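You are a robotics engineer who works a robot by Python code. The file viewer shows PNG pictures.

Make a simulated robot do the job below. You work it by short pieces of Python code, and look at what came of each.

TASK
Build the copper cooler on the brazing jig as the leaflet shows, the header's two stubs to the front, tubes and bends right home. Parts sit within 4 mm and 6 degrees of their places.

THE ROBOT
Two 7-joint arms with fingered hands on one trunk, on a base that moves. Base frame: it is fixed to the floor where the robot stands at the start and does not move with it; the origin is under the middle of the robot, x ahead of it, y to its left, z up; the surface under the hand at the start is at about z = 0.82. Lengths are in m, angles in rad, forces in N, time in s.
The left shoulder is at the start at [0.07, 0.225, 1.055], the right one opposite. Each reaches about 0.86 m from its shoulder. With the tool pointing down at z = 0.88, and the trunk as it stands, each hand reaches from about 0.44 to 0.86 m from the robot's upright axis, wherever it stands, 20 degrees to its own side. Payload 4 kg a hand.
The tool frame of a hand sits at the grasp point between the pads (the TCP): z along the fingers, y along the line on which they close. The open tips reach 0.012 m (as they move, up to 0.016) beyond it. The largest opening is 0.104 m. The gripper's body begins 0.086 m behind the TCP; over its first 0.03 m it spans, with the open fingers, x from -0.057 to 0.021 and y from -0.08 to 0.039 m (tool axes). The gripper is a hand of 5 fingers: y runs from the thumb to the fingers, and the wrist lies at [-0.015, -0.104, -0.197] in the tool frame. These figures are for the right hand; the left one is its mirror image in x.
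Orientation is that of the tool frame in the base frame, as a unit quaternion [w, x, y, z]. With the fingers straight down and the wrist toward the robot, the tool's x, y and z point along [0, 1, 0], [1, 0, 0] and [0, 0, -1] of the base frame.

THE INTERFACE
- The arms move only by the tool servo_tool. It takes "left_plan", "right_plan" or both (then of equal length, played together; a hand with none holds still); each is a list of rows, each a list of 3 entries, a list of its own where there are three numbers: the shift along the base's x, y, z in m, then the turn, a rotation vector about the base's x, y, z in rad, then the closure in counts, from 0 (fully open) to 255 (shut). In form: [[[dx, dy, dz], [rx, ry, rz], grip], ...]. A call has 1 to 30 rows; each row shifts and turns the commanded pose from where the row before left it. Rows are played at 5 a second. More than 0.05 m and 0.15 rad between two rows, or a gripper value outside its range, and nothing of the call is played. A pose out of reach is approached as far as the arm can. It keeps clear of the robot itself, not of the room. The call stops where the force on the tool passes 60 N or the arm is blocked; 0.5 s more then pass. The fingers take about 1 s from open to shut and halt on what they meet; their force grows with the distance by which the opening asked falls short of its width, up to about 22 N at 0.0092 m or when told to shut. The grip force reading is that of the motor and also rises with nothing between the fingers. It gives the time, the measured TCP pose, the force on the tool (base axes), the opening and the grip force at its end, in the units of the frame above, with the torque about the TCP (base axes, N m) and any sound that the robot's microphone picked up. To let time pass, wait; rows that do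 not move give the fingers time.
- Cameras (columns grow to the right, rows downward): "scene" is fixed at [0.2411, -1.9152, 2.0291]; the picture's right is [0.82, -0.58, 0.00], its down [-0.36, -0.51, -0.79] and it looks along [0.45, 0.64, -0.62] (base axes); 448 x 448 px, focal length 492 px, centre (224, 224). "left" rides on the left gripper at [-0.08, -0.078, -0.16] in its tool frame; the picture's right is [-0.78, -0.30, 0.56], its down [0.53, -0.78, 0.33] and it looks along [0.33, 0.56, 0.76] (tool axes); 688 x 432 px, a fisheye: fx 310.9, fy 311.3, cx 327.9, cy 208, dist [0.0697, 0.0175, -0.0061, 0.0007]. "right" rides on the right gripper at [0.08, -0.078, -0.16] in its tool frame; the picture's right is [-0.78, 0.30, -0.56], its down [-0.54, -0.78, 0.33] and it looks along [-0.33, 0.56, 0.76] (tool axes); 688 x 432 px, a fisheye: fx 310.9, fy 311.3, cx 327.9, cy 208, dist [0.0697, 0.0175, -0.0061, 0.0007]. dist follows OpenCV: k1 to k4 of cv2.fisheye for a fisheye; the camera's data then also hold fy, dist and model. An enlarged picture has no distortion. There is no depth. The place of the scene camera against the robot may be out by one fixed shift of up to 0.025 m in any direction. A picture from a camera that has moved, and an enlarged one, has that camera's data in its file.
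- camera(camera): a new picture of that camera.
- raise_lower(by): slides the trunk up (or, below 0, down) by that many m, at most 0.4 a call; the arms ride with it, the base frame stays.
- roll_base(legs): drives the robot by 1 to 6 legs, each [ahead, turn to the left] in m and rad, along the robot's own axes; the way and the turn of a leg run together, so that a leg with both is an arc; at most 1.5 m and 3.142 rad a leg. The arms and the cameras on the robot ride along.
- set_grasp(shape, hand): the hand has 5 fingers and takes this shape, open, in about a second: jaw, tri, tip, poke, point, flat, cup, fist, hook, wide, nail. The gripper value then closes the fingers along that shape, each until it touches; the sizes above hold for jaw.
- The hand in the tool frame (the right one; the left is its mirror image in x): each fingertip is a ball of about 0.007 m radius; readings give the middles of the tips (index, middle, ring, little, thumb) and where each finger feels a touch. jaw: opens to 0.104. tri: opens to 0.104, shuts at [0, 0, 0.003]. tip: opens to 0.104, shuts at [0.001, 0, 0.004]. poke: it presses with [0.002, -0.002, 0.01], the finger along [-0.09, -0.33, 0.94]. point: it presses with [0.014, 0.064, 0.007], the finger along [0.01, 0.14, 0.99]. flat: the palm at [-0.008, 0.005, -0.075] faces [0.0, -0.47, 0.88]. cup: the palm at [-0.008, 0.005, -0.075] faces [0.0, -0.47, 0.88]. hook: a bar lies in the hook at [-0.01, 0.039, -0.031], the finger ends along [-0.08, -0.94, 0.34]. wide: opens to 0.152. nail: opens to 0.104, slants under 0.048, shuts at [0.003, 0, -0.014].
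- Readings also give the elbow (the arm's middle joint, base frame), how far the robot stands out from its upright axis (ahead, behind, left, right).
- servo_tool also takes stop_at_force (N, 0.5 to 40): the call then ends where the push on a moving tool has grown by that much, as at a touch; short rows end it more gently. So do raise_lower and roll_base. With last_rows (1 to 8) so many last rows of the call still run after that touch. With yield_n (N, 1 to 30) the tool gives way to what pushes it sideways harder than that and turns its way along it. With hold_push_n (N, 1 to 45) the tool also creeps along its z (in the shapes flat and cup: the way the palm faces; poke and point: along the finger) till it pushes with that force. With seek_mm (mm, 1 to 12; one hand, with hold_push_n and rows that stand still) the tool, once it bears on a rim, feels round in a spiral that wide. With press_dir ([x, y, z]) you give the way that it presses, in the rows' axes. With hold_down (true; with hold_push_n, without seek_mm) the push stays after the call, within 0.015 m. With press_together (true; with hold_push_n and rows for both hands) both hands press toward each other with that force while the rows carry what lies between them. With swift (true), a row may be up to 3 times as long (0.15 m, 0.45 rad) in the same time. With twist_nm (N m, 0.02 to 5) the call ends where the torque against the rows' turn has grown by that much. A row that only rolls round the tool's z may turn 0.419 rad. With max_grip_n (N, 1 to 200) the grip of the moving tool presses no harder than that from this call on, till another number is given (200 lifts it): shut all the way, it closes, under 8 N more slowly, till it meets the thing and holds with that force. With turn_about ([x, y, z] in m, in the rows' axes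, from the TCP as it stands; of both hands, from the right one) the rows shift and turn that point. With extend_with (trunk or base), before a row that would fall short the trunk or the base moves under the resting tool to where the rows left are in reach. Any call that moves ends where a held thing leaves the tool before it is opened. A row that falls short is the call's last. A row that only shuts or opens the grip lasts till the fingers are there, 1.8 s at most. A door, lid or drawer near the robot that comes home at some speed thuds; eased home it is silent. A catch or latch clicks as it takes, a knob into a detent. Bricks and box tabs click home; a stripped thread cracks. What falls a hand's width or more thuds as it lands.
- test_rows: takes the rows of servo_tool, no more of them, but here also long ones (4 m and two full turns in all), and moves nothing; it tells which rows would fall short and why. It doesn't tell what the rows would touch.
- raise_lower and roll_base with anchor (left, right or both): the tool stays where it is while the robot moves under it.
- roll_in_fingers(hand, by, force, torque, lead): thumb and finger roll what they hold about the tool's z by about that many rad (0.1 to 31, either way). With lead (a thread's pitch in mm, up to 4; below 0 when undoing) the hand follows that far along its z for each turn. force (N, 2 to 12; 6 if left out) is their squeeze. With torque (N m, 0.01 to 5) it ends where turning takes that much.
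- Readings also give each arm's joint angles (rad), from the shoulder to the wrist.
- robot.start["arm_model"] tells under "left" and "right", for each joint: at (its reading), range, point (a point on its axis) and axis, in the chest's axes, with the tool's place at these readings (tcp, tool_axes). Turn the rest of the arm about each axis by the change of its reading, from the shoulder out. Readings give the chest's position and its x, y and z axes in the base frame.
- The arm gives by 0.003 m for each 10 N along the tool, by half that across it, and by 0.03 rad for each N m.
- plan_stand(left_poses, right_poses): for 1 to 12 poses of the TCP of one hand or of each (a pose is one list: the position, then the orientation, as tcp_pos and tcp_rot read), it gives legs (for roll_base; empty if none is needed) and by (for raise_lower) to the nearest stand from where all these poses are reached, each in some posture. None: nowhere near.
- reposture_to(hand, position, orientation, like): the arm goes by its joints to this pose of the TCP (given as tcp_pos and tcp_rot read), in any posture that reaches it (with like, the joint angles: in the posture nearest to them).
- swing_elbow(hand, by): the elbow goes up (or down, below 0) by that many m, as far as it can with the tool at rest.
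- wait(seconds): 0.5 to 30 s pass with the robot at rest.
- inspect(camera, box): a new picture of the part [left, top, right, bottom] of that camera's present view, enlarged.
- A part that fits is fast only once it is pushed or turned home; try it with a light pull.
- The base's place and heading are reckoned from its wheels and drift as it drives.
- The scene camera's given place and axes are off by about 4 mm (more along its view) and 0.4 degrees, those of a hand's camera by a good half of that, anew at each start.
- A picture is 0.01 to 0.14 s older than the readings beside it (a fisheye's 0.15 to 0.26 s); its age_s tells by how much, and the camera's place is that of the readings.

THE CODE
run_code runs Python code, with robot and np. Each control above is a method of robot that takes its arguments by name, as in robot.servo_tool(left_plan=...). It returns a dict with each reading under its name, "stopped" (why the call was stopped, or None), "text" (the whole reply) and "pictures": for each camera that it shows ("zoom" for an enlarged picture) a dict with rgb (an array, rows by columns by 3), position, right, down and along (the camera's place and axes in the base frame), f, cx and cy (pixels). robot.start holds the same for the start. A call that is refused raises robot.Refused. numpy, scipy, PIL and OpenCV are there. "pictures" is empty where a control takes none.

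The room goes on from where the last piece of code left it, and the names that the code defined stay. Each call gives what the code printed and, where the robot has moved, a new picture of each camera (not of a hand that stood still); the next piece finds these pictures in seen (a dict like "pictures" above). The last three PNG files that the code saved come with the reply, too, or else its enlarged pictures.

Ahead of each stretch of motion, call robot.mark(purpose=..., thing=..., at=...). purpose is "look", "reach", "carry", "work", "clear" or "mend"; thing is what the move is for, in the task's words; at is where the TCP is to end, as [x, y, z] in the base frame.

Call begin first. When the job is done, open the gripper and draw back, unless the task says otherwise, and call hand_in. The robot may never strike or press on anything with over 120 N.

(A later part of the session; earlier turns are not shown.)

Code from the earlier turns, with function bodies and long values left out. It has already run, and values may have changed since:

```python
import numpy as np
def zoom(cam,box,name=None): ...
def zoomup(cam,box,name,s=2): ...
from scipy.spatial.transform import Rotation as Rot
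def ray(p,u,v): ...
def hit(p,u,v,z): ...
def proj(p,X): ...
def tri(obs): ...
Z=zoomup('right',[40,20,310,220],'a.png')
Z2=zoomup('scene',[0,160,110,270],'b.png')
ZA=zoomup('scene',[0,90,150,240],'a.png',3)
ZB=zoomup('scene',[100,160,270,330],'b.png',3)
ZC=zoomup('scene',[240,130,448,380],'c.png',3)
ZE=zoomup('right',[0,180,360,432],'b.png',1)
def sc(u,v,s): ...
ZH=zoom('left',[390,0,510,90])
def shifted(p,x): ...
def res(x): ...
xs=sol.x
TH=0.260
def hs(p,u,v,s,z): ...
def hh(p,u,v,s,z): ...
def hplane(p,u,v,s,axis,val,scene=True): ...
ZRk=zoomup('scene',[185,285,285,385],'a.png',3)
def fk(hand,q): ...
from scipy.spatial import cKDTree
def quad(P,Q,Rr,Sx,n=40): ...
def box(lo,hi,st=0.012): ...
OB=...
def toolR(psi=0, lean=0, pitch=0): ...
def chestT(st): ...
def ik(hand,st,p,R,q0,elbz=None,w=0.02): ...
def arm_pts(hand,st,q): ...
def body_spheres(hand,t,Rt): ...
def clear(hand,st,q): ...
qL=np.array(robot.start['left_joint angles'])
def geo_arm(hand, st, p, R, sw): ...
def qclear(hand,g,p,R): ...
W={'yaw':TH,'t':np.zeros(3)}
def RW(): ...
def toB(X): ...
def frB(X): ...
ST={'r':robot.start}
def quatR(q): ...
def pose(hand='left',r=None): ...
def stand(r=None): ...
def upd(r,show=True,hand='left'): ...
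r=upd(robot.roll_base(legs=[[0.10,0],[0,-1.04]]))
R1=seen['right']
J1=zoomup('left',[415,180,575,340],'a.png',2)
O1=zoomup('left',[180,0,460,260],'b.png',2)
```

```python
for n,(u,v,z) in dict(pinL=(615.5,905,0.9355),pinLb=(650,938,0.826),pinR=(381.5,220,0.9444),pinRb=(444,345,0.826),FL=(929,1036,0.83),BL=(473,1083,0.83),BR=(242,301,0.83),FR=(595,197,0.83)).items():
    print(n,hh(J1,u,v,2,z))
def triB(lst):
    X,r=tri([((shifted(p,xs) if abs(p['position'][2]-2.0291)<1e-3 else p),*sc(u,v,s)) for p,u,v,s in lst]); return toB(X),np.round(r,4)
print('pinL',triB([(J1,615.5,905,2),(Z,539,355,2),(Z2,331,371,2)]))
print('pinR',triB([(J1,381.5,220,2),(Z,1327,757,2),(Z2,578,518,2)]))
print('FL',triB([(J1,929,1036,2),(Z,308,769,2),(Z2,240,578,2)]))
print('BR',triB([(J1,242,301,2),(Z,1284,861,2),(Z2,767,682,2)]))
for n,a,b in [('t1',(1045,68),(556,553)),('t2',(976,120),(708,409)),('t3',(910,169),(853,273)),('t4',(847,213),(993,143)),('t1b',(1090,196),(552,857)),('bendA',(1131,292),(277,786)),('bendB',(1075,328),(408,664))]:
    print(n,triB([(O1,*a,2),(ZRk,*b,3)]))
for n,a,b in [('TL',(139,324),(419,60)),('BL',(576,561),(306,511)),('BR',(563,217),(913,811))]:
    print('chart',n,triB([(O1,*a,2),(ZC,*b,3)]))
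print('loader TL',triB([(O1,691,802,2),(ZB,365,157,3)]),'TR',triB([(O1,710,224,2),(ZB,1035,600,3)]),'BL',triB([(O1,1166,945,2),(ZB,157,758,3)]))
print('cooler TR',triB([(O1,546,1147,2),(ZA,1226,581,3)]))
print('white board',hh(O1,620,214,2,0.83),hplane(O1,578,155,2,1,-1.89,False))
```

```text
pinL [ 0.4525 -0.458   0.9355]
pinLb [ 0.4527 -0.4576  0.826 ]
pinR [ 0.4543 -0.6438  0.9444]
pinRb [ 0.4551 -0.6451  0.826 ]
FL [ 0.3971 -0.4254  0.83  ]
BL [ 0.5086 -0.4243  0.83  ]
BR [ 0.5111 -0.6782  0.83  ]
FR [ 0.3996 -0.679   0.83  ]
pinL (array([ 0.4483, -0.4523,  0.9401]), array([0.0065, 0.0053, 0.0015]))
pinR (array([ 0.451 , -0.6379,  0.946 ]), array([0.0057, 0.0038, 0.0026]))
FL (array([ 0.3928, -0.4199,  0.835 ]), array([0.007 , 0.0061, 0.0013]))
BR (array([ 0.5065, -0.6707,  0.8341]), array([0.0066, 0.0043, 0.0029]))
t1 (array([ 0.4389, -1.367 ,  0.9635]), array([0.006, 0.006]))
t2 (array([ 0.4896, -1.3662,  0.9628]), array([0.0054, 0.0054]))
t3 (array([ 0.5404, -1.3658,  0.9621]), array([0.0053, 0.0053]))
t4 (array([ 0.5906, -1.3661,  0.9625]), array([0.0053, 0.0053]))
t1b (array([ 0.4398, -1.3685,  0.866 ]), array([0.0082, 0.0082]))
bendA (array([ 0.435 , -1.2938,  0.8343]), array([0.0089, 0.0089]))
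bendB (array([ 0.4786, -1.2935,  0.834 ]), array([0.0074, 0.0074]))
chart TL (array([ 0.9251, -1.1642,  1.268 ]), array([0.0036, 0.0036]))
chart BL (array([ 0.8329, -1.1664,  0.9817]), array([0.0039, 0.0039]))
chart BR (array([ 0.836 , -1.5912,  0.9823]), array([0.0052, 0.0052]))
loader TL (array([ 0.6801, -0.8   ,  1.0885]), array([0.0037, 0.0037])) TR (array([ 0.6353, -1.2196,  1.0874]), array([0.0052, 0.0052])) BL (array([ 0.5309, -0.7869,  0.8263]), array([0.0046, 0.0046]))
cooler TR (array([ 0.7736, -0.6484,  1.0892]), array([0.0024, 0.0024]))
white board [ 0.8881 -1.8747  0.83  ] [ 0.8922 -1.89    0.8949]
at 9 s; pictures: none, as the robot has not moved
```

```python
from scipy.interpolate import PchipInterpolator, CubicSpline
from scipy.spatial.transform import Slerp
OB['chart']=np.r_[quad([.834,-1.165,.982],[.836,-1.592,.982],[.927,-1.592,1.268],[.925,-1.165,1.268]),box([.884,-1.54,.82],[.90,-1.52,1.17])]
OB['plates']=box([.80,-1.89,.82],[.89,-1.875,.95])
TREES={k:cKDTree(v) for k,v in OB.items()}
G={'left':0}
def path(wps,step=0.04,rstep=0.12,hand='left',ease=True,start=None,nmin=1):
    # wps: list of (pos,R,grip) in bench axes; gives rows and poses
    p0,R0_=start or pose(hand); P=[p0]+[np.array(w[0],float) for w in wps]; Rs=[R0_]+[w[1] for w in wps]; g=[G[hand]]+[w[2] for w in wps]
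    rv=[np.zeros(3)]+[Rot.from_matrix(Rk@R0_.T).as_rotvec() for Rk in Rs[1:]]
    d=[max(np.linalg.norm(P[i+1]-P[i])/step,Rot.from_matrix(Rs[i+1]@Rs[i].T).magnitude()/rstep,1e-3) for i in range(len(wps))]
    s=np.r_[0,np.cumsum(d)]
    f=PchipInterpolator(s,np.c_[np.array(P),np.array(rv),g])
    n=max(nmin,int(np.ceil(s[-1]))+(1 if ease and s[-1]>2 else 0))
    while True:
        u=np.arange(1,n+1)/n
        if ease and n>3:
            w=np.ones(n); w[0]=w[-1]=0.45
            if n>7: w[1]=w[-2]=0.85
            u=np.cumsum(w)/w.sum()
        Y=f(u*s[-1]); rows=[]; poses=[]; pp,Rp=p0,R0_
        for y in Y:
            Rk=Rot.from_rotvec(y[3:6]).as_matrix()@R0_
            rows.append([list(map(float,RW()@(y[:3]-pp))),list(map(float,RW()@Rot.from_matrix(Rk@Rp.T).as_rotvec())),int(round(np.clip(y[6],0,255)))]); pp,Rp=y[:3],Rk; poses.append((pp,Rp))
        if max(np.linalg.norm(r[0]) for r in rows)<0.0495 and max(np.linalg.norm(r[1]) for r in rows)<0.148: return rows,poses
        n+=1
def check(poses,hand='left',st=None,q=None,every=1):
    q=np.array(ST['r'][hand+'_joint angles']) if q is None else q; st=st or stand()
    for i,(p,R) in enumerate(poses):
        q,e=ik(hand,st,p,R,q)
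        if i%every==0 or i==len(poses)-1:
            P,_,_=arm_pts(hand,st,q); print(i,np.round(p,3),'e%.3f'%e,'elb',np.round(P[3],2),np.round(q,1),{k:v for k,v in clear(hand,st,q).items() if v<0.06})
    return q
def go(wps,hand='left',step=0.04,rstep=0.12,ease=True,nmin=1,show=True,**kw):
    rows,poses=path(wps,step,rstep,hand,ease,None,nmin)
    for i in range(0,len(rows),30):
        r=robot.servo_tool(**{hand+'_plan':rows[i:i+30]},**kw)
        if r['stopped']: break
    G[hand]=rows[-1][2]
    upd(r,show,hand)
    if show:
        p,R=pose(hand); print('   err',(p-poses[-1][0])*1000,'mm',Rot.from_matrix(R@poses[-1][1].T).as_rotvec())
    return r
RH=toolR(0.06,0.28)
wps=[([0.76,-0.22,1.22],toolR(-0.35,0.18),30),([0.89,-0.17,1.03],RH,55),([0.905,-0.2,0.97],RH,60)]
rows,poses=path(wps); check(poses,every=2); print(len(rows),robot.test_rows(left_plan=rows)['text'])
```

```text
0 [ 0.535 -0.446  1.334] e0.000 elb [ 0.63 -0.18  1.29] [ 1.4  0.9 -0.6  1.8  1.1 -2.   0.7] {}
2 [ 0.588 -0.38   1.323] e0.000 elb [ 0.65 -0.1   1.28] [ 1.3  1.1 -0.5  1.9  1.2 -2.   0.8] {}
4 [ 0.642 -0.318  1.3  ] e0.000 elb [0.66 0.01 1.3 ] [ 1.   1.5 -0.3  2.   1.3 -1.8  0.9] {}
6 [ 0.694 -0.267  1.269] e0.000 elb [0.61 0.13 1.38] [ 0.9  1.9 -0.6  2.1  1.5 -1.3  1. ] {}
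8 [ 0.744 -0.229  1.233] e0.000 elb [0.59 0.16 1.39] [ 1.   2.1 -0.8  2.   1.4 -1.2  1.1] {}
10 [ 0.793 -0.204  1.188] e0.000 elb [0.59 0.16 1.4 ] [ 1.   2.1 -1.   2.   1.3 -1.   1.2] {}
12 [ 0.843 -0.182  1.123] e0.000 elb [0.6  0.15 1.38] [ 1.   2.  -1.2  1.8  1.2 -0.9  1.5] {}
14 [ 0.882 -0.171  1.05 ] e0.000 elb [0.62 0.13 1.36] [ 0.9  1.9 -1.4  1.7  1.  -0.7  1.6] {}
16 [ 0.902 -0.189  0.986] e0.000 elb [0.64 0.09 1.33] [ 0.9  1.8 -1.5  1.5  0.9 -0.6  1.8] {}
17 [ 0.905 -0.2    0.97 ] e0.000 elb [0.64 0.08 1.32] [ 0.9  1.7 -1.5  1.5  0.9 -0.6  1.8] {'cooler': 0.05}
18 every row is in reach
left fingertips at the last pose, as now bent (base frame): [[0.984, 0.05, 0.97], [0.98, 0.066, 0.964], [0.907, 0.076, 1.016], [0.902, 0.087, 1.02], [0.869, 0.021, 0.969]]
at 9 s; pictures: scene
```

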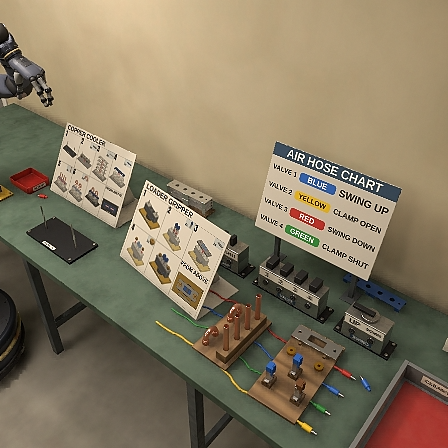

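```python
robot.mark(purpose='reach',thing='header',at=list(frB([0.928,-0.245,0.836])))
r=go(wps); print(r['left_fingertips'])
```

```text
t 12.8 stop: None | tcp [ 0.9059 -0.1991  0.97  ] F [0.9, -0.4, 0.0] T [-0.04, -0.02, 0.01] open 0.0811 grip 0.0
   stand [ 0.096 -0.025 -1.296  1.303] elbow [0.6444 0.0856 1.3133] q [1.173, 1.716, -1.723, 1.497, 0.878, -0.642, 1.758] {'cooler': 0.047, 'wall': 0.066}
    ["left joints allow a turn about the tool's z of: [0.524, -1.745]"]
   err [0.8687 0.928  0.    ] mm [-0.0071  0.0025 -0.0019]
[[-0.0073, 0.0468, 0.0041], [0.0088, 0.0475, 0.0038], [0.0245, -0.007, -0.0562], [0.0361, -0.0095, -0.0623], [-0.0003, -0.0487, 0.0033]]
at 13 s; pictures: scene, left
```

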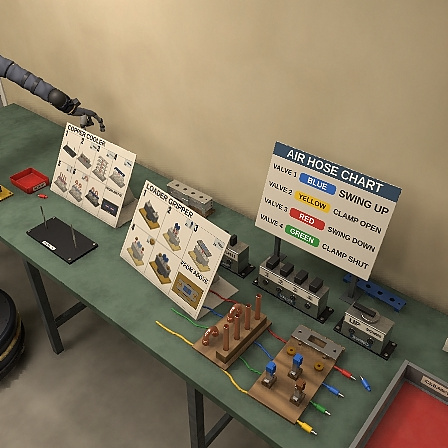

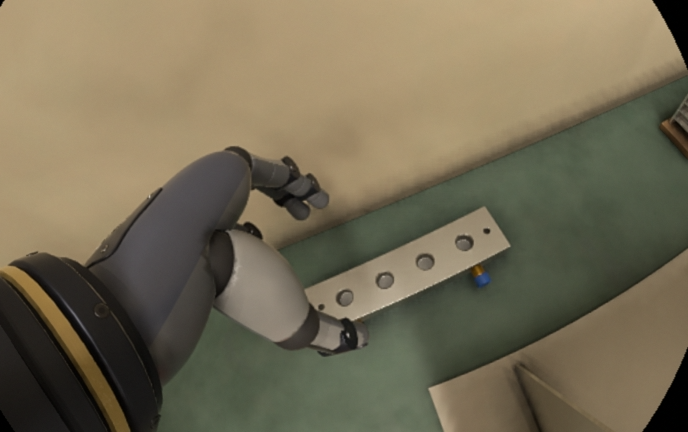

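```python
def zoomL(box,name=None,s=2,cam='left'):
    p=zoomup(cam,box,name,s) if name else zoom(cam,box)
    p['tool']=(np.array(ST['r'][cam+'_tcp_pos']),quatR(ST['r'][cam+'_tcp_rot'])) if cam!='scene' else None
    p['q']=ST['r'].get(cam+'_joint angles'); p['base']=ST['r']['robot x, y, heading']
    return p
H1=zoomL([295,150,525,380],'a.png')
SA=zoomup('scene',[0,50,110,160],'b.png',2)
```

```text
at 13 s; pictures: a.png, b.png
```

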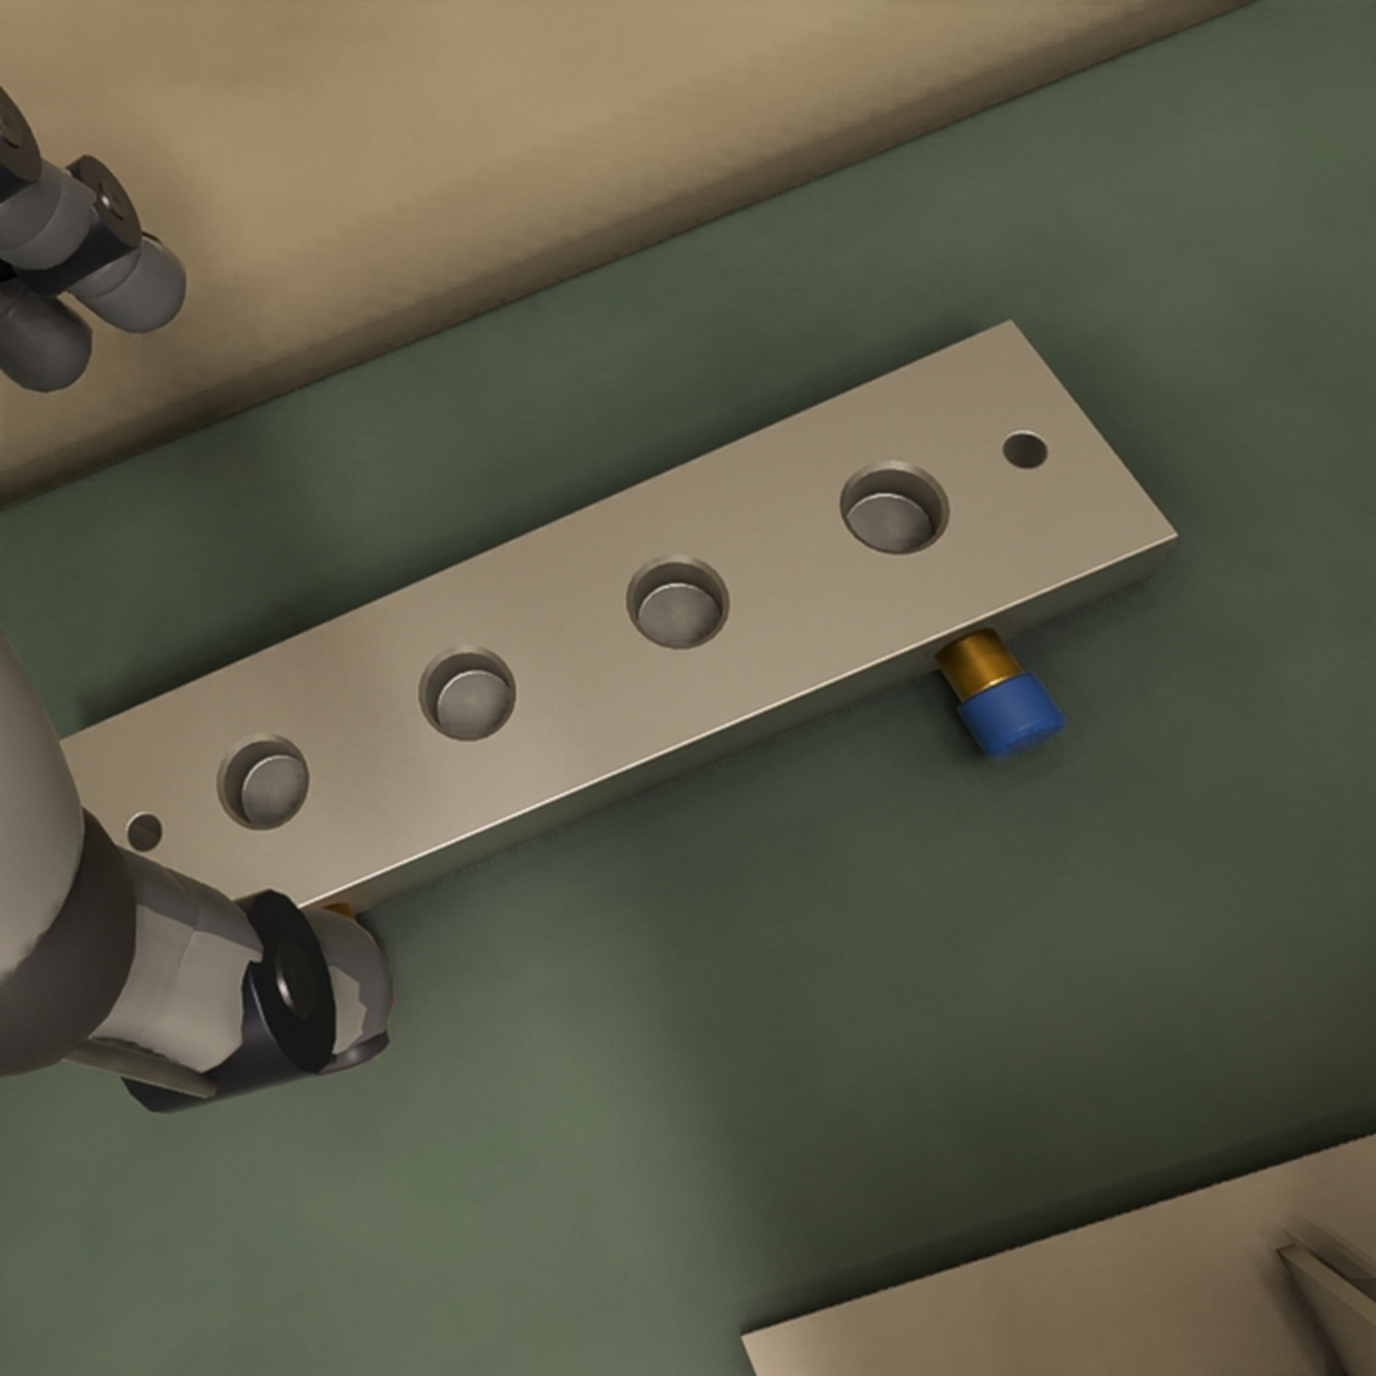

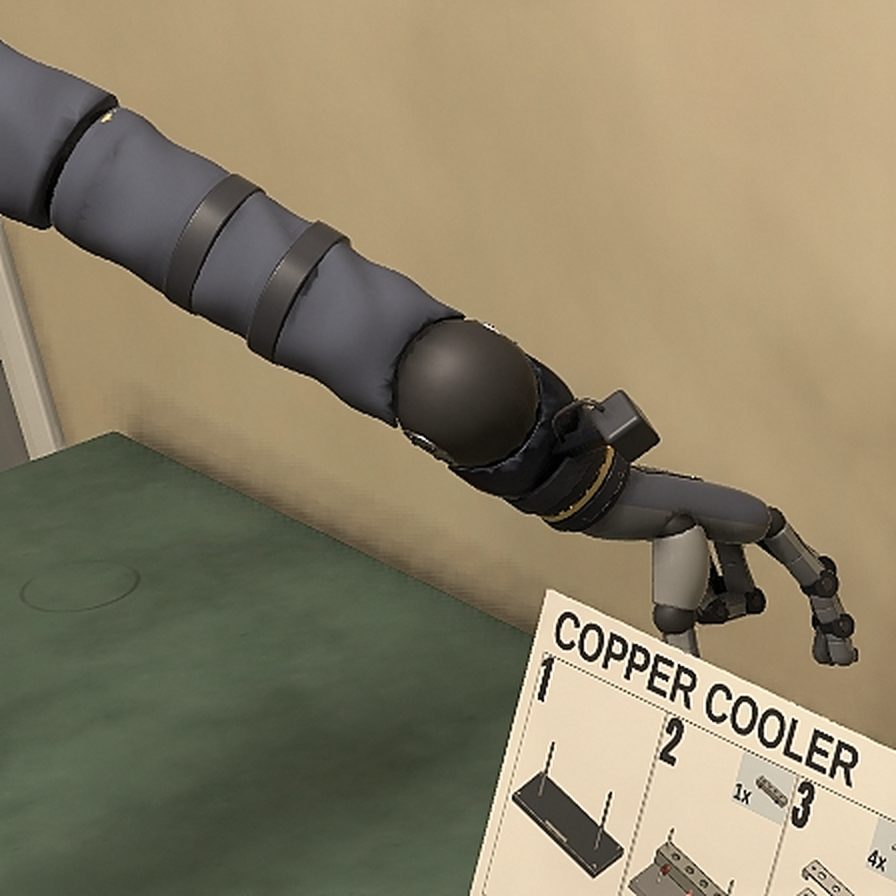

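```python
print(toB(H1['position']))
hp=[(144,831),(263,781),(467,693),(678,602),(894,507),(1025,450)]
for zz in (0.838,0.842,0.846):
    X=np.array([hh(H1,u,v,2,zz) for u,v in hp]); print(zz,X[[0,-1]].ravel(),np.linalg.norm(np.diff(X,axis=0),axis=1),np.linalg.norm(X[0]-X[-1]),'ctr',X.mean(0),'yaw',np.arctan2(X[-1,0]-X[0,0],X[0,1]-X[-1,1]))
    print('  corners',hh(H1,1011,320,2,zz),hh(H1,1177,535,2,zz))
print('wall',hh(H1,1250,2,2,0.818),hh(H1,2,512,2,0.818),'leaf base',hh(H1,742,1337,2,0.82))
print('bottom',hplane(H1,1152,578,2,1,hh(H1,1177,535,2,0.842)[1],False))
print(triB([(H1,144,831,2),(ZH,309,842,2)]),triB([(H1,1025,450,2),(ZH,973,44,2)]))
print('hole dia',np.linalg.norm(hh(H1,1003,450,2,.842)-hh(H1,1047,450,2,.842)),np.linalg.norm(hh(H1,839,507,2,.842)-hh(H1,949,507,2,.842)))
print('pin dia',np.linalg.norm(hplane(Z,530,440,2,2,0.92,False)-hplane(Z,564,437,2,2,0.92,False)))
```

```text
[ 0.8301 -0.2362  1.1452]
0.838 [ 0.9224 -0.1478  0.838   0.9341 -0.3361  0.838 ] [0.0268 0.045  0.0452 0.045  0.0266] 0.18870219178319675 ctr [ 0.9281 -0.2421  0.838 ] yaw 0.062279828157292376
  corners [ 0.9601 -0.3476  0.838 ] [ 0.9095 -0.3506  0.838 ]
0.842 [ 0.9211 -0.149   0.842   0.9327 -0.3348  0.842 ] [0.0265 0.0444 0.0446 0.0445 0.0263] 0.1862451319943531 ctr [ 0.9268 -0.242   0.842 ] yaw 0.06227982815729256
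  corners [ 0.9584 -0.3461  0.842 ] [ 0.9085 -0.3491  0.842 ]
0.846 [ 0.9199 -0.1501  0.846   0.9314 -0.3335  0.846 ] [0.0261 0.0439 0.044  0.0439 0.0259] 0.18378807220550933 ctr [ 0.9255 -0.2419  0.846 ] yaw 0.062279828157291585
  corners [ 0.9567 -0.3447  0.846 ] [ 0.9075 -0.3476  0.846 ]
wall [ 1.0197 -0.4367  0.818 ] [ 1.0158 -0.1252  0.818 ] leaf base [ 0.8131 -0.2242  0.82  ]
bottom [ 0.9082 -0.3491  0.8195]
(array([ 0.9194, -0.1506,  0.846 ]), array([0.0007, 0.0007])) (array([ 0.9313, -0.3346,  0.8446]), array([0.0009, 0.0009]))
hole dia 0.007412408066799232 0.019216527315193518
pin dia 0.006906380493657301
at 13 s; pictures: none, as the robot has not moved
```

```python
RH=toolR(0.062,0.28)
wps=[([0.924,-0.234,0.89],RH,66),([0.927,-0.2415,0.837],RH,75)]
rows,poses=path(wps,step=0.028); check(poses)
r=go(wps,step=0.028); print(r['left_fingertips'])
H2=zoomL([180,100,560,432],'a.png')
SA=zoomup('scene',[0,70,110,180],'b.png',2)
```

```text
0 [ 0.909 -0.205  0.961] e0.000 elb [0.65 0.07 1.31] [ 1.2  1.7 -1.7  1.4  0.9 -0.6  1.8] {'cooler': 0.045, 'wall': 0.058}
1 [ 0.915 -0.216  0.94 ] e0.000 elb [0.65 0.05 1.3 ] [ 1.1  1.6 -1.8  1.4  0.9 -0.6  1.8] {'cooler': 0.031, 'wall': 0.052}
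2 [ 0.92  -0.226  0.918] e0.000 elb [0.66 0.03 1.29] [ 1.1  1.5 -1.8  1.3  0.9 -0.5  1.8] {'cooler': 0.019, 'wall': 0.047}
3 [ 0.923 -0.233  0.895] e0.000 elb [0.66 0.01 1.27] [ 1.1  1.5 -1.8  1.2  0.9 -0.5  1.9] {'cooler': 0.014, 'wall': 0.044}
4 [ 0.925 -0.237  0.872] e0.000 elb [ 0.66 -0.    1.26] [ 1.1  1.4 -1.8  1.1  0.8 -0.4  1.9] {'cooler': 0.018, 'wall': 0.042}
5 [ 0.927 -0.241  0.848] e0.000 elb [ 0.66 -0.02  1.25] [ 1.   1.3 -1.9  1.   0.8 -0.4  2. ] {'cooler': 0.023, 'wall': 0.041}
6 [ 0.927 -0.242  0.837] e0.000 elb [ 0.66 -0.03  1.24] [ 1.   1.3 -1.9  1.   0.8 -0.4  2. ] {'cooler': 0.023, 'wall': 0.041}
t 14.7 stop: None | tcp [ 0.9261 -0.2413  0.8375] F [-0.1, -0.5, 0.8] T [0.04, 0.02, 0.0] open 0.0754 grip 0.1
   stand [ 0.096 -0.025 -1.296  1.308] elbow [ 0.6584 -0.0252  1.2444] q [0.967, 1.302, -1.859, 1.012, 0.801, -0.382, 2.042] {'cooler': 0.02, 'wall': 0.045}
    ["left joints allow a turn about the tool's z of: [0.349, -1.047]"]
   err [-0.9051  0.2092  0.5   ] mm [0.0071 0.0017 0.0004]
[[-0.0083, 0.0431, 0.0036], [0.0081, 0.0441, 0.0037], [0.0245, -0.007, -0.0562], [0.0361, -0.0095, -0.0623], [-0.0004, -0.0455, 0.0032]]
at 15 s; pictures: scene, left, a.png, b.png
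```

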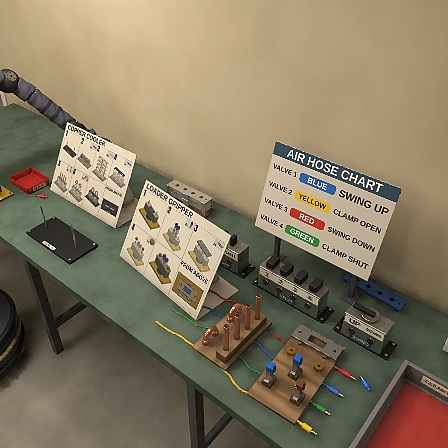

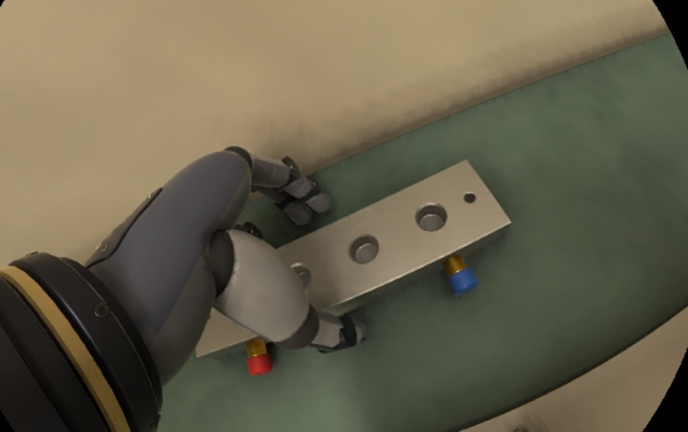

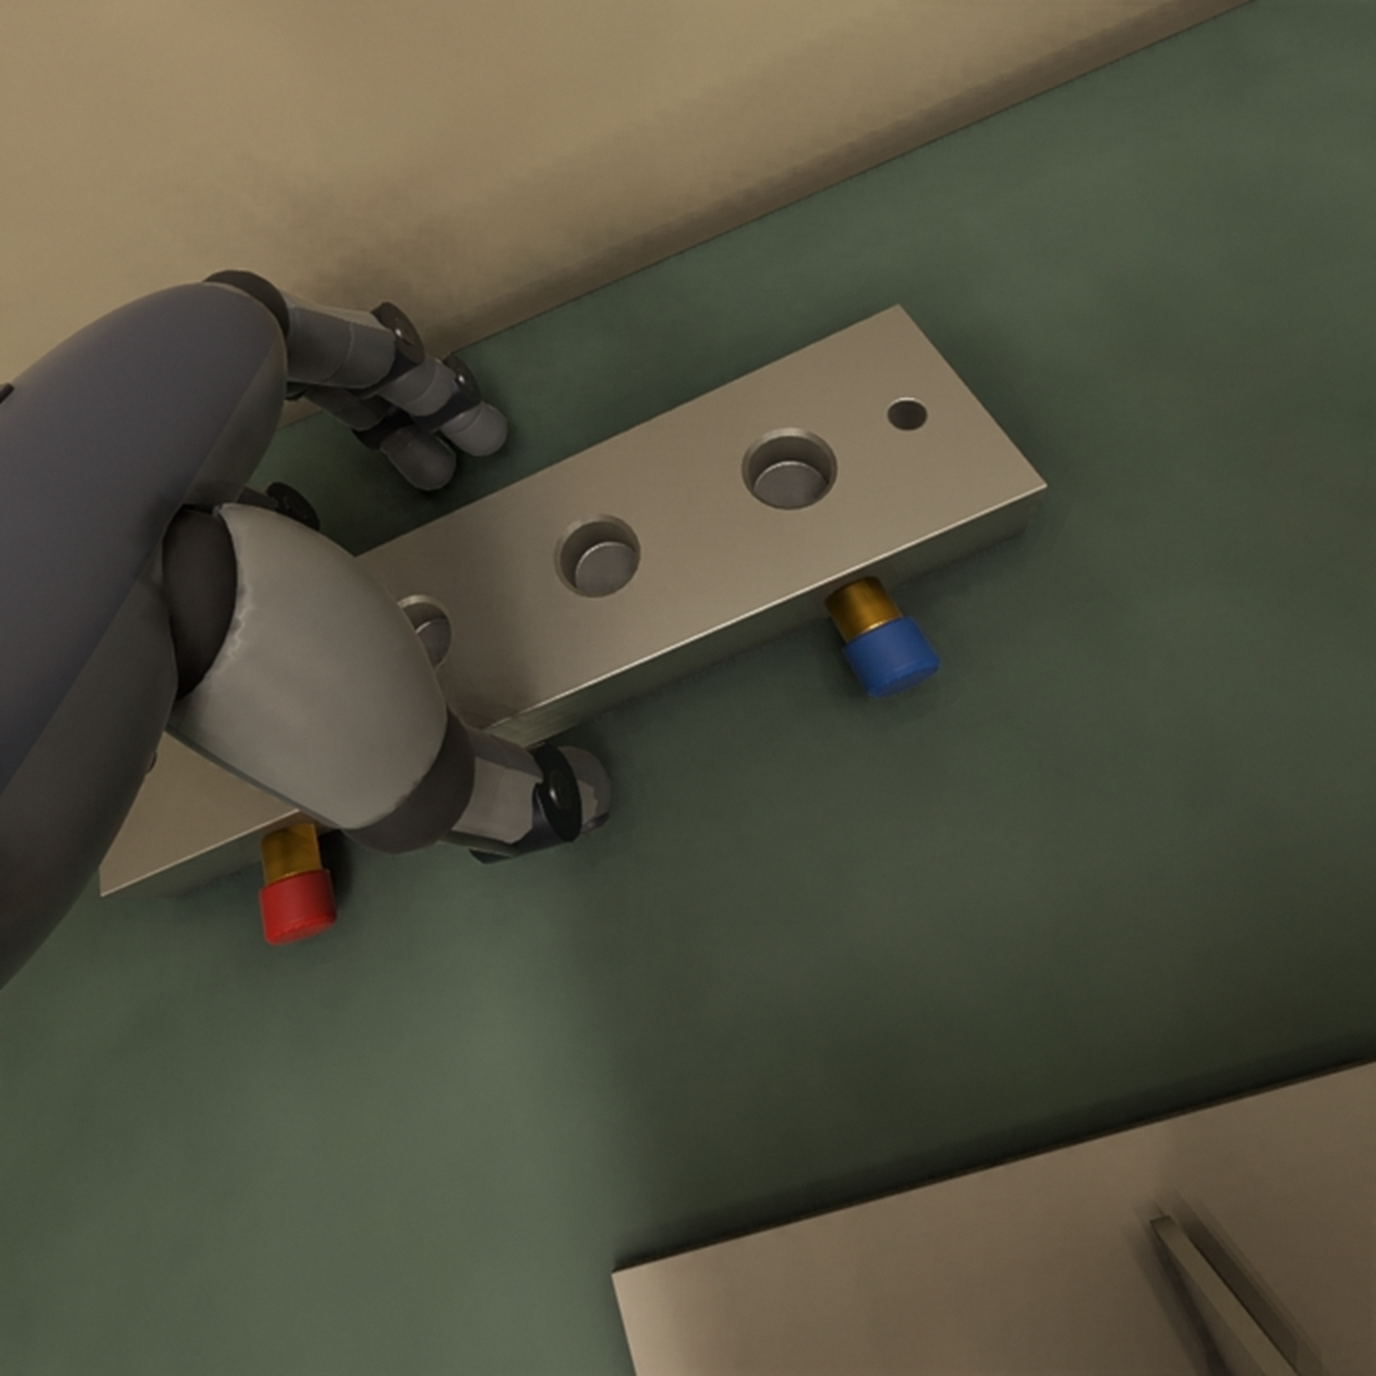

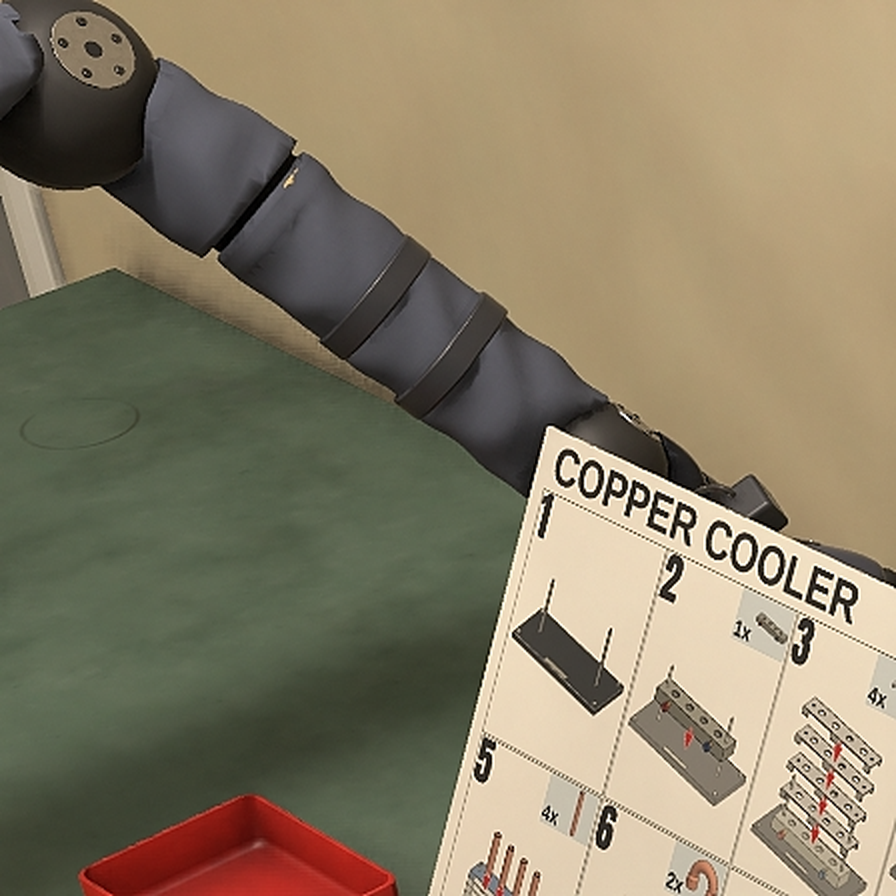

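```python
for n,a,b in [('hr',(1025,450),(907.5,413.5)),('h4',(894,507),(789.5,468)),('h3',(678,602),(597.5,555.5)),('cBR',(1011,320),(898,304)),('cFR',(1177,535),(1047,486)),('leaf',(742,1337),(612,1274))]:
    print(n,triB([(H1,*a,2),(H2,*b,2)]),hh(H2,*b,2,0.842))
print('cFL',hh(H2,102,894,2,0.842))
t,Rt=H2['tool']
for tip in ST['r']['left_fingertips']:
    print((proj(H2,t+Rt@np.array(tip))+0.5)*2-0.5)
print('cam in tool',Rt.T@(H2['position']-t),Rt.T@H2['right'],Rt.T@H2['down'],Rt.T@H2['along'],H2['f'])
t,Rt=H1['tool']; print('cam in tool',Rt.T@(H1['position']-t))
print([(proj(H1,t+Rt@np.array(tip))+0.5)*2-0.5 for tip in [[-0.0073, 0.0468, 0.0041], [0.0088, 0.0475, 0.0038],[-0.0003, -0.0487, 0.0033]]])
```

```text
hr (array([ 0.9349, -0.337 ,  0.8357]), array([0.0001, 0.0001])) [ 0.9319 -0.3351  0.842 ]
h4 (array([ 0.9326, -0.3096,  0.837 ]), array([0.0003, 0.0003])) [ 0.93   -0.3085  0.842 ]
h3 (array([ 0.9271, -0.2639,  0.8431]), array([0.0006, 0.0006])) [ 0.9271 -0.2635  0.842 ]
cBR (array([ 0.9594, -0.3471,  0.8396]), array([0.0001, 0.0001])) [ 0.9579 -0.3463  0.842 ]
cFR (array([ 0.9127, -0.3556,  0.8255]), array([0.0004, 0.0004])) [ 0.9071 -0.3495  0.842 ]
leaf (array([ 0.8129, -0.2248,  0.8291]), array([0.0007, 0.0007])) [ 0.815  -0.2291  0.842 ]
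cFL [ 0.8941 -0.1348  0.842 ]
[494.0518 440.5642]
[444.9817 471.279 ]
[251.2281 640.6151]
[182.8371 677.6401]
[592.6352 803.2472]
cam in tool [-0.0811 -0.0782 -0.1601] [-0.7748 -0.2978  0.5576] [ 0.5367 -0.776   0.3315] [0.3339 0.556  0.7612] 422.7
cam in tool [-0.0809 -0.0783 -0.1586]
[array([154.5912, 303.1131]), array([ 66.4318, 358.7528]), array([ 354.1667, 1014.1341])]
at 15 s; pictures: none, as the robot has not moved
```

```python
Z3=[0,0,0]
def grip(vals,hand='left',**kw):
    r=robot.servo_tool(**{hand+'_plan':[[Z3,Z3,int(v)] for v in vals]},**kw); G[hand]=int(vals[-1]); upd(r,True,hand); print(r[hand+'_fingertips']); return r
r=grip([125,255])
print([l for l in r['text'].split('\n') if 'touch' in l or 'feel' in l])
H3=zoomL([180,100,560,432],'a.png')
```

```text
t 16.5 stop: None | tcp [ 0.9259 -0.2415  0.8377] F [-0.8, -1.3, 0.1] T [-0.01, 0.04, 0.05] open 0.0427 grip 22.0
   stand [ 0.096 -0.025 -1.296  1.308] elbow [ 0.6584 -0.0252  1.2444] q [0.969, 1.302, -1.859, 1.014, 0.803, -0.382, 2.04] {'cooler': 0.019, 'wall': 0.046}
    ["left joints allow a turn about the tool's z of: [0.349, -1.047]"]
[[-0.01, 0.0295, 0.0026], [0.0096, 0.0295, 0.0031], [0.0262, -0.0068, -0.0613], [0.0359, -0.007, -0.0669], [-0.0002, -0.0292, 0.0035]]
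['left_touch: [[-0.0087, 0.026, 0.0041], [0.0088, 0.0258, 0.0031], -, -, [-0.0001, -0.0242, 0.0026]]']
at 17 s; pictures: scene, left, a.png
```

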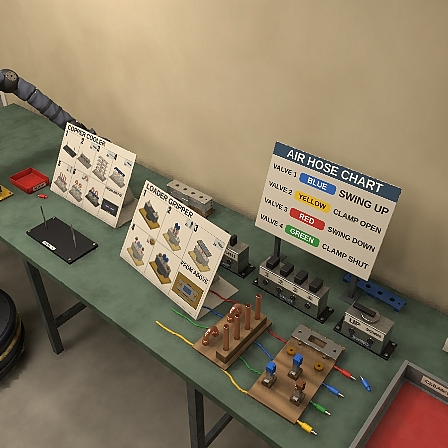

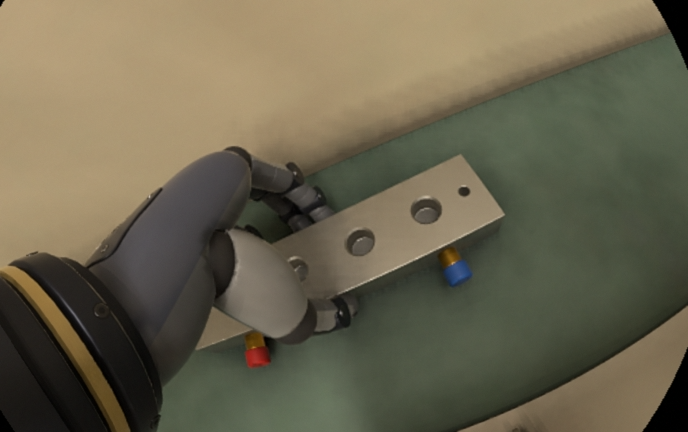

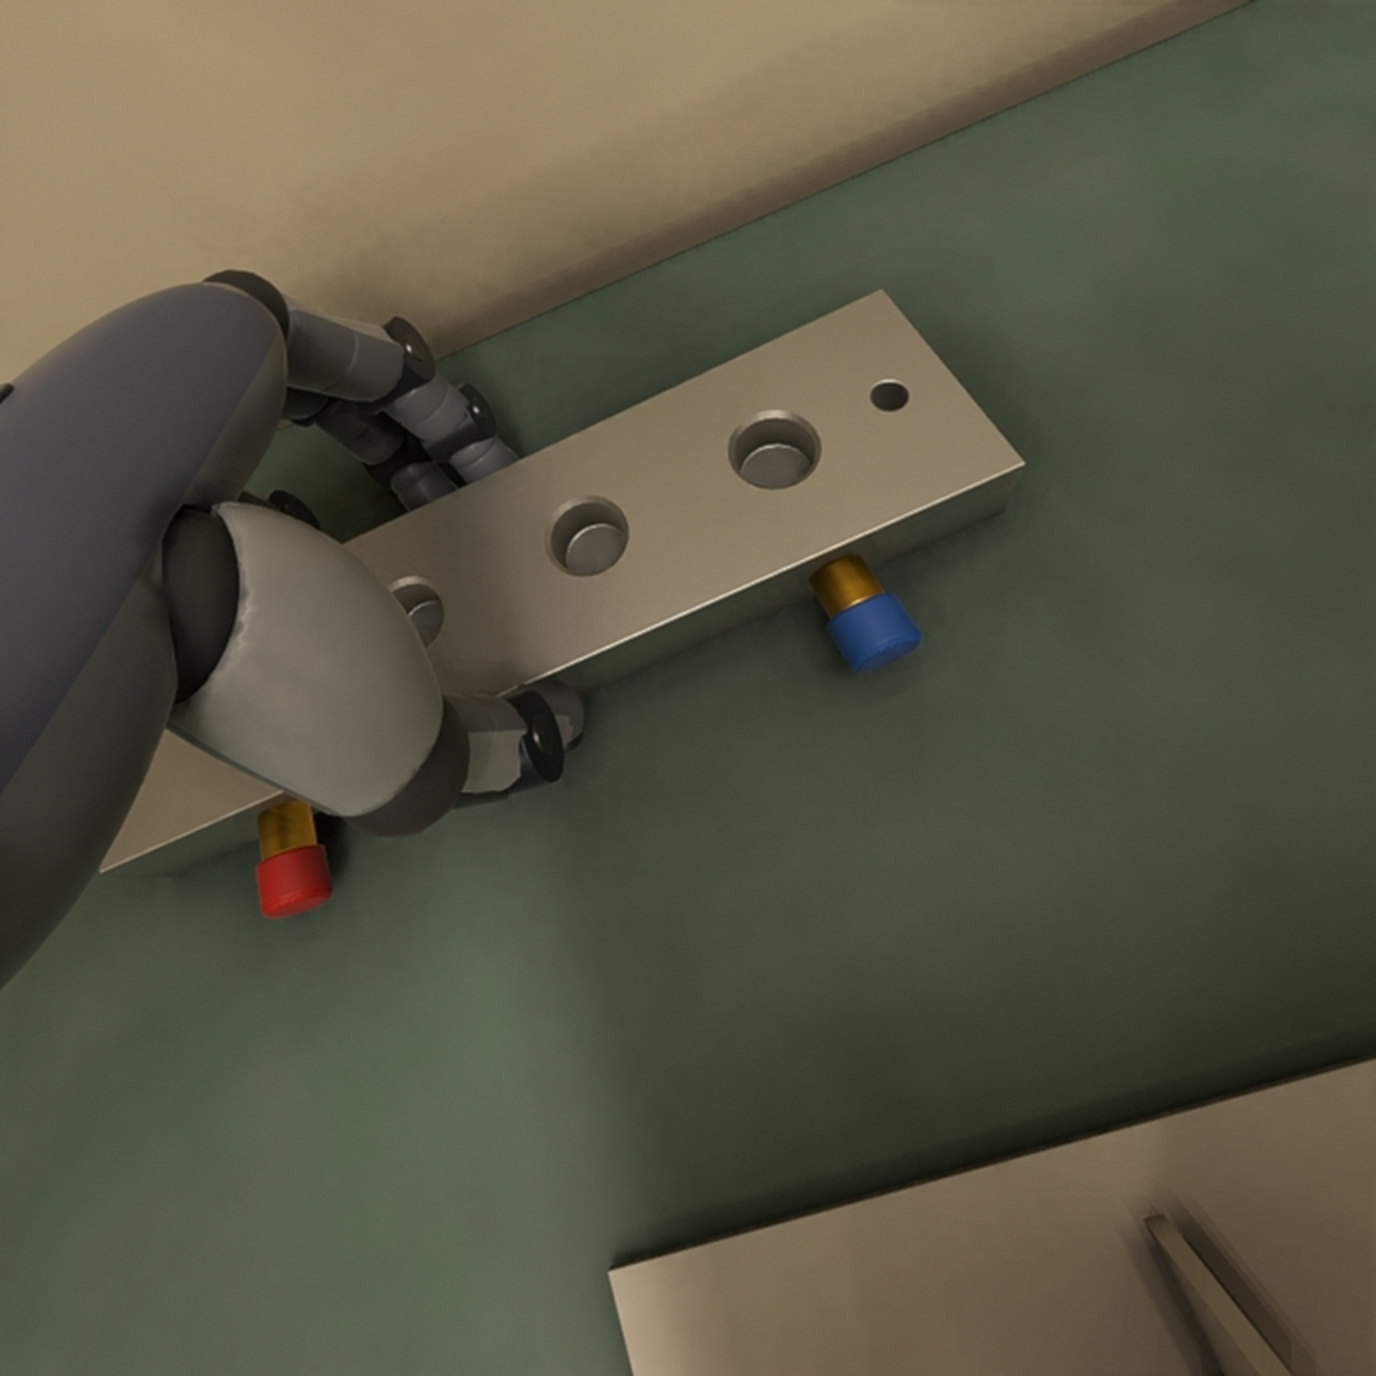

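```python
robot.mark(purpose='carry',thing='header',at=list(frB([0.453,-0.551,0.846])))
pg,Rg=pose()
r=go([([0.926,-0.238,0.86],RH,255),([0.918,-0.205,0.93],RH,255)],step=0.028)
H4=zoomL([180,100,560,432],'a.png')
```

```text
t 18.0 stop: None | tcp [ 0.9191 -0.2042  0.9307] F [-0.4, 0.3, -6.5] T [0.0, 0.01, -0.01] open 0.042 grip 22.0
   stand [ 0.096 -0.025 -1.296  1.308] elbow [0.6529 0.0529 1.3006] q [1.084, 1.604, -1.758, 1.358, 0.833, -0.541, 1.857] {'cooler': 0.03, 'wall': 0.054}
    ["left joints allow a turn about the tool's z of: [1.571, -1.571]"]
   err [1.0835 0.7569 0.7   ] mm [ 0.0022 -0.0022 -0.0003]
at 18 s; pictures: scene, left, a.png
```

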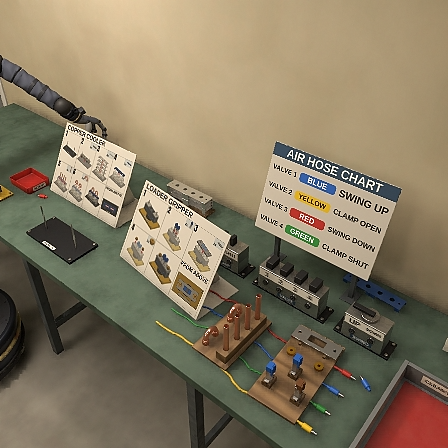

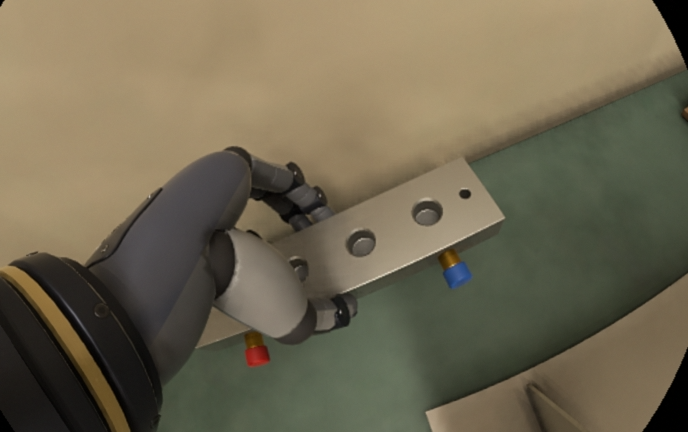

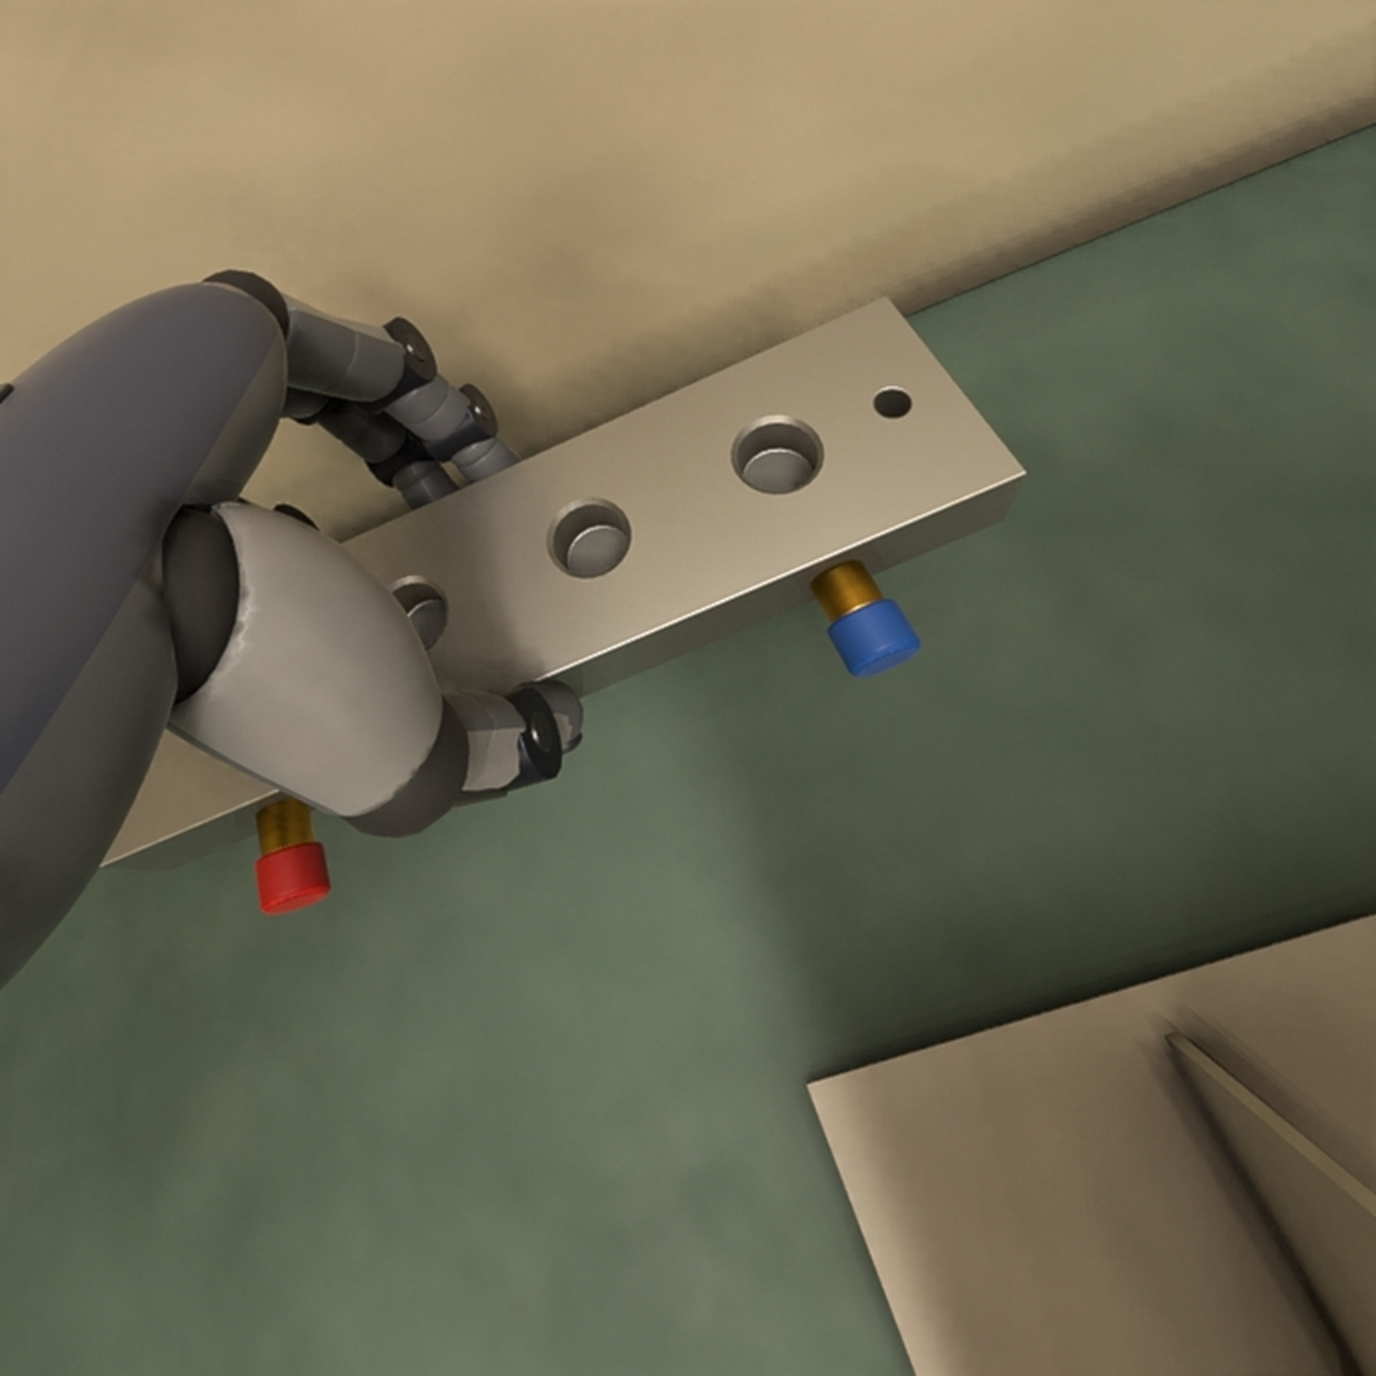

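```python
def camAt(p,R,ref=None):
    ref=ref or seen['left']; t,Rt=np.array(ST['r']['left_tcp_pos']),quatR(ST['r']['left_tcp_rot'])
    q=dict(ref); Rn=RW()@R; pn=frB(p)
    q['position']=pn+Rn@(Rt.T@(ref['position']-t))
    for k in('right','down','along'): q[k]=Rn@Rt.T@ref[k]
    return q
RJ=toolR(0.01,0.28)
for p in ([0.50,-0.55,1.01],[0.51,-0.55,1.0],[0.52,-0.52,1.0],[0.453,-0.551,0.975]):
    c=camAt(p,RJ); print(p,[np.round(proj(c,frB(X))) for X in ([0.4525,-0.458,0.9355],[0.4543,-0.644,0.9444],[0.4525,-0.458,0.826],[0.4543,-0.644,0.826])])
wps=[([0.895,-0.185,1.06],RH,255),([0.83,-0.23,1.145],RH,255),([0.72,-0.34,1.15],RJ,255),([0.58,-0.48,1.08],RJ,255),([0.51,-0.54,1.005],RJ,255)]
rows,poses=path(wps,step=0.038); check(poses,every=2); print(len(rows),robot.test_rows(left_plan=rows)['text'])
```

```text
[0.5, -0.55, 1.01] [array([277., 382.]), array([492., 293.]), array([321., 380.]), array([475., 317.])]
[0.51, -0.55, 1.0] [array([274., 395.]), array([501., 302.]), array([320., 389.]), array([480., 324.])]
[0.52, -0.52, 1.0] [array([310., 397.]), array([544., 296.]), array([348., 390.]), array([510., 320.])]
[0.453, -0.551, 0.975] [array([242., 325.]), array([465., 223.]), array([297., 340.]), array([457., 271.])]
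0 [ 0.919 -0.198  0.949] e0.000 elb [0.65 0.06 1.31] [ 1.1  1.6 -1.7  1.4  0.9 -0.6  1.8] {'cooler': 0.045, 'wall': 0.049}
2 [ 0.907 -0.186  1.019] e0.000 elb [0.63 0.11 1.33] [ 1.2  1.8 -1.6  1.5  1.  -0.7  1.6] {}
4 [ 0.884 -0.189  1.086] e0.000 elb [0.62 0.13 1.34] [ 1.2  1.9 -1.5  1.7  1.  -0.9  1.5] {}
6 [ 0.838 -0.223  1.142] e0.000 elb [0.62 0.13 1.34] [ 1.3  1.9 -1.3  1.8  1.  -1.2  1.6] {}
8 [ 0.788 -0.269  1.148] e0.000 elb [0.63 0.1  1.33] [ 1.3  1.8 -1.2  2.   1.  -1.3  1.7] {}
10 [ 0.733 -0.326  1.15 ] e0.000 elb [0.65 0.05 1.31] [ 1.3  1.6 -1.2  2.   0.9 -1.5  1.8] {}
12 [ 0.682 -0.379  1.143] e0.000 elb [ 0.66 -0.01  1.29] [ 1.3  1.4 -1.2  2.   0.9 -1.7  1.9] {}
14 [ 0.631 -0.43   1.116] e0.000 elb [ 0.66 -0.08  1.27] [ 1.3  1.2 -1.2  2.   0.8 -1.8  2.1] {}
16 [ 0.583 -0.477  1.082] e0.000 elb [ 0.64 -0.14  1.25] [ 1.2  1.  -1.3  1.9  0.7 -1.8  2.2] {}
18 [ 0.538 -0.517  1.04 ] e0.000 elb [ 0.61 -0.19  1.22] [ 1.2  0.8 -1.3  1.8  0.6 -1.8  2.3] {}
20 [ 0.51  -0.54   1.005] e0.000 elb [ 0.58 -0.22  1.21] [ 1.2  0.7 -1.4  1.7  0.6 -1.8  2.3] {}
21 every row is in reach
left fingertips at the last pose, as now bent (base frame): [[0.663, -0.393, 1.003], [0.658, -0.376, 0.999], [0.615, -0.352, 1.06], [0.612, -0.34, 1.061], [0.604, -0.4, 1.001]]
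at 18 s; pictures: scene
```

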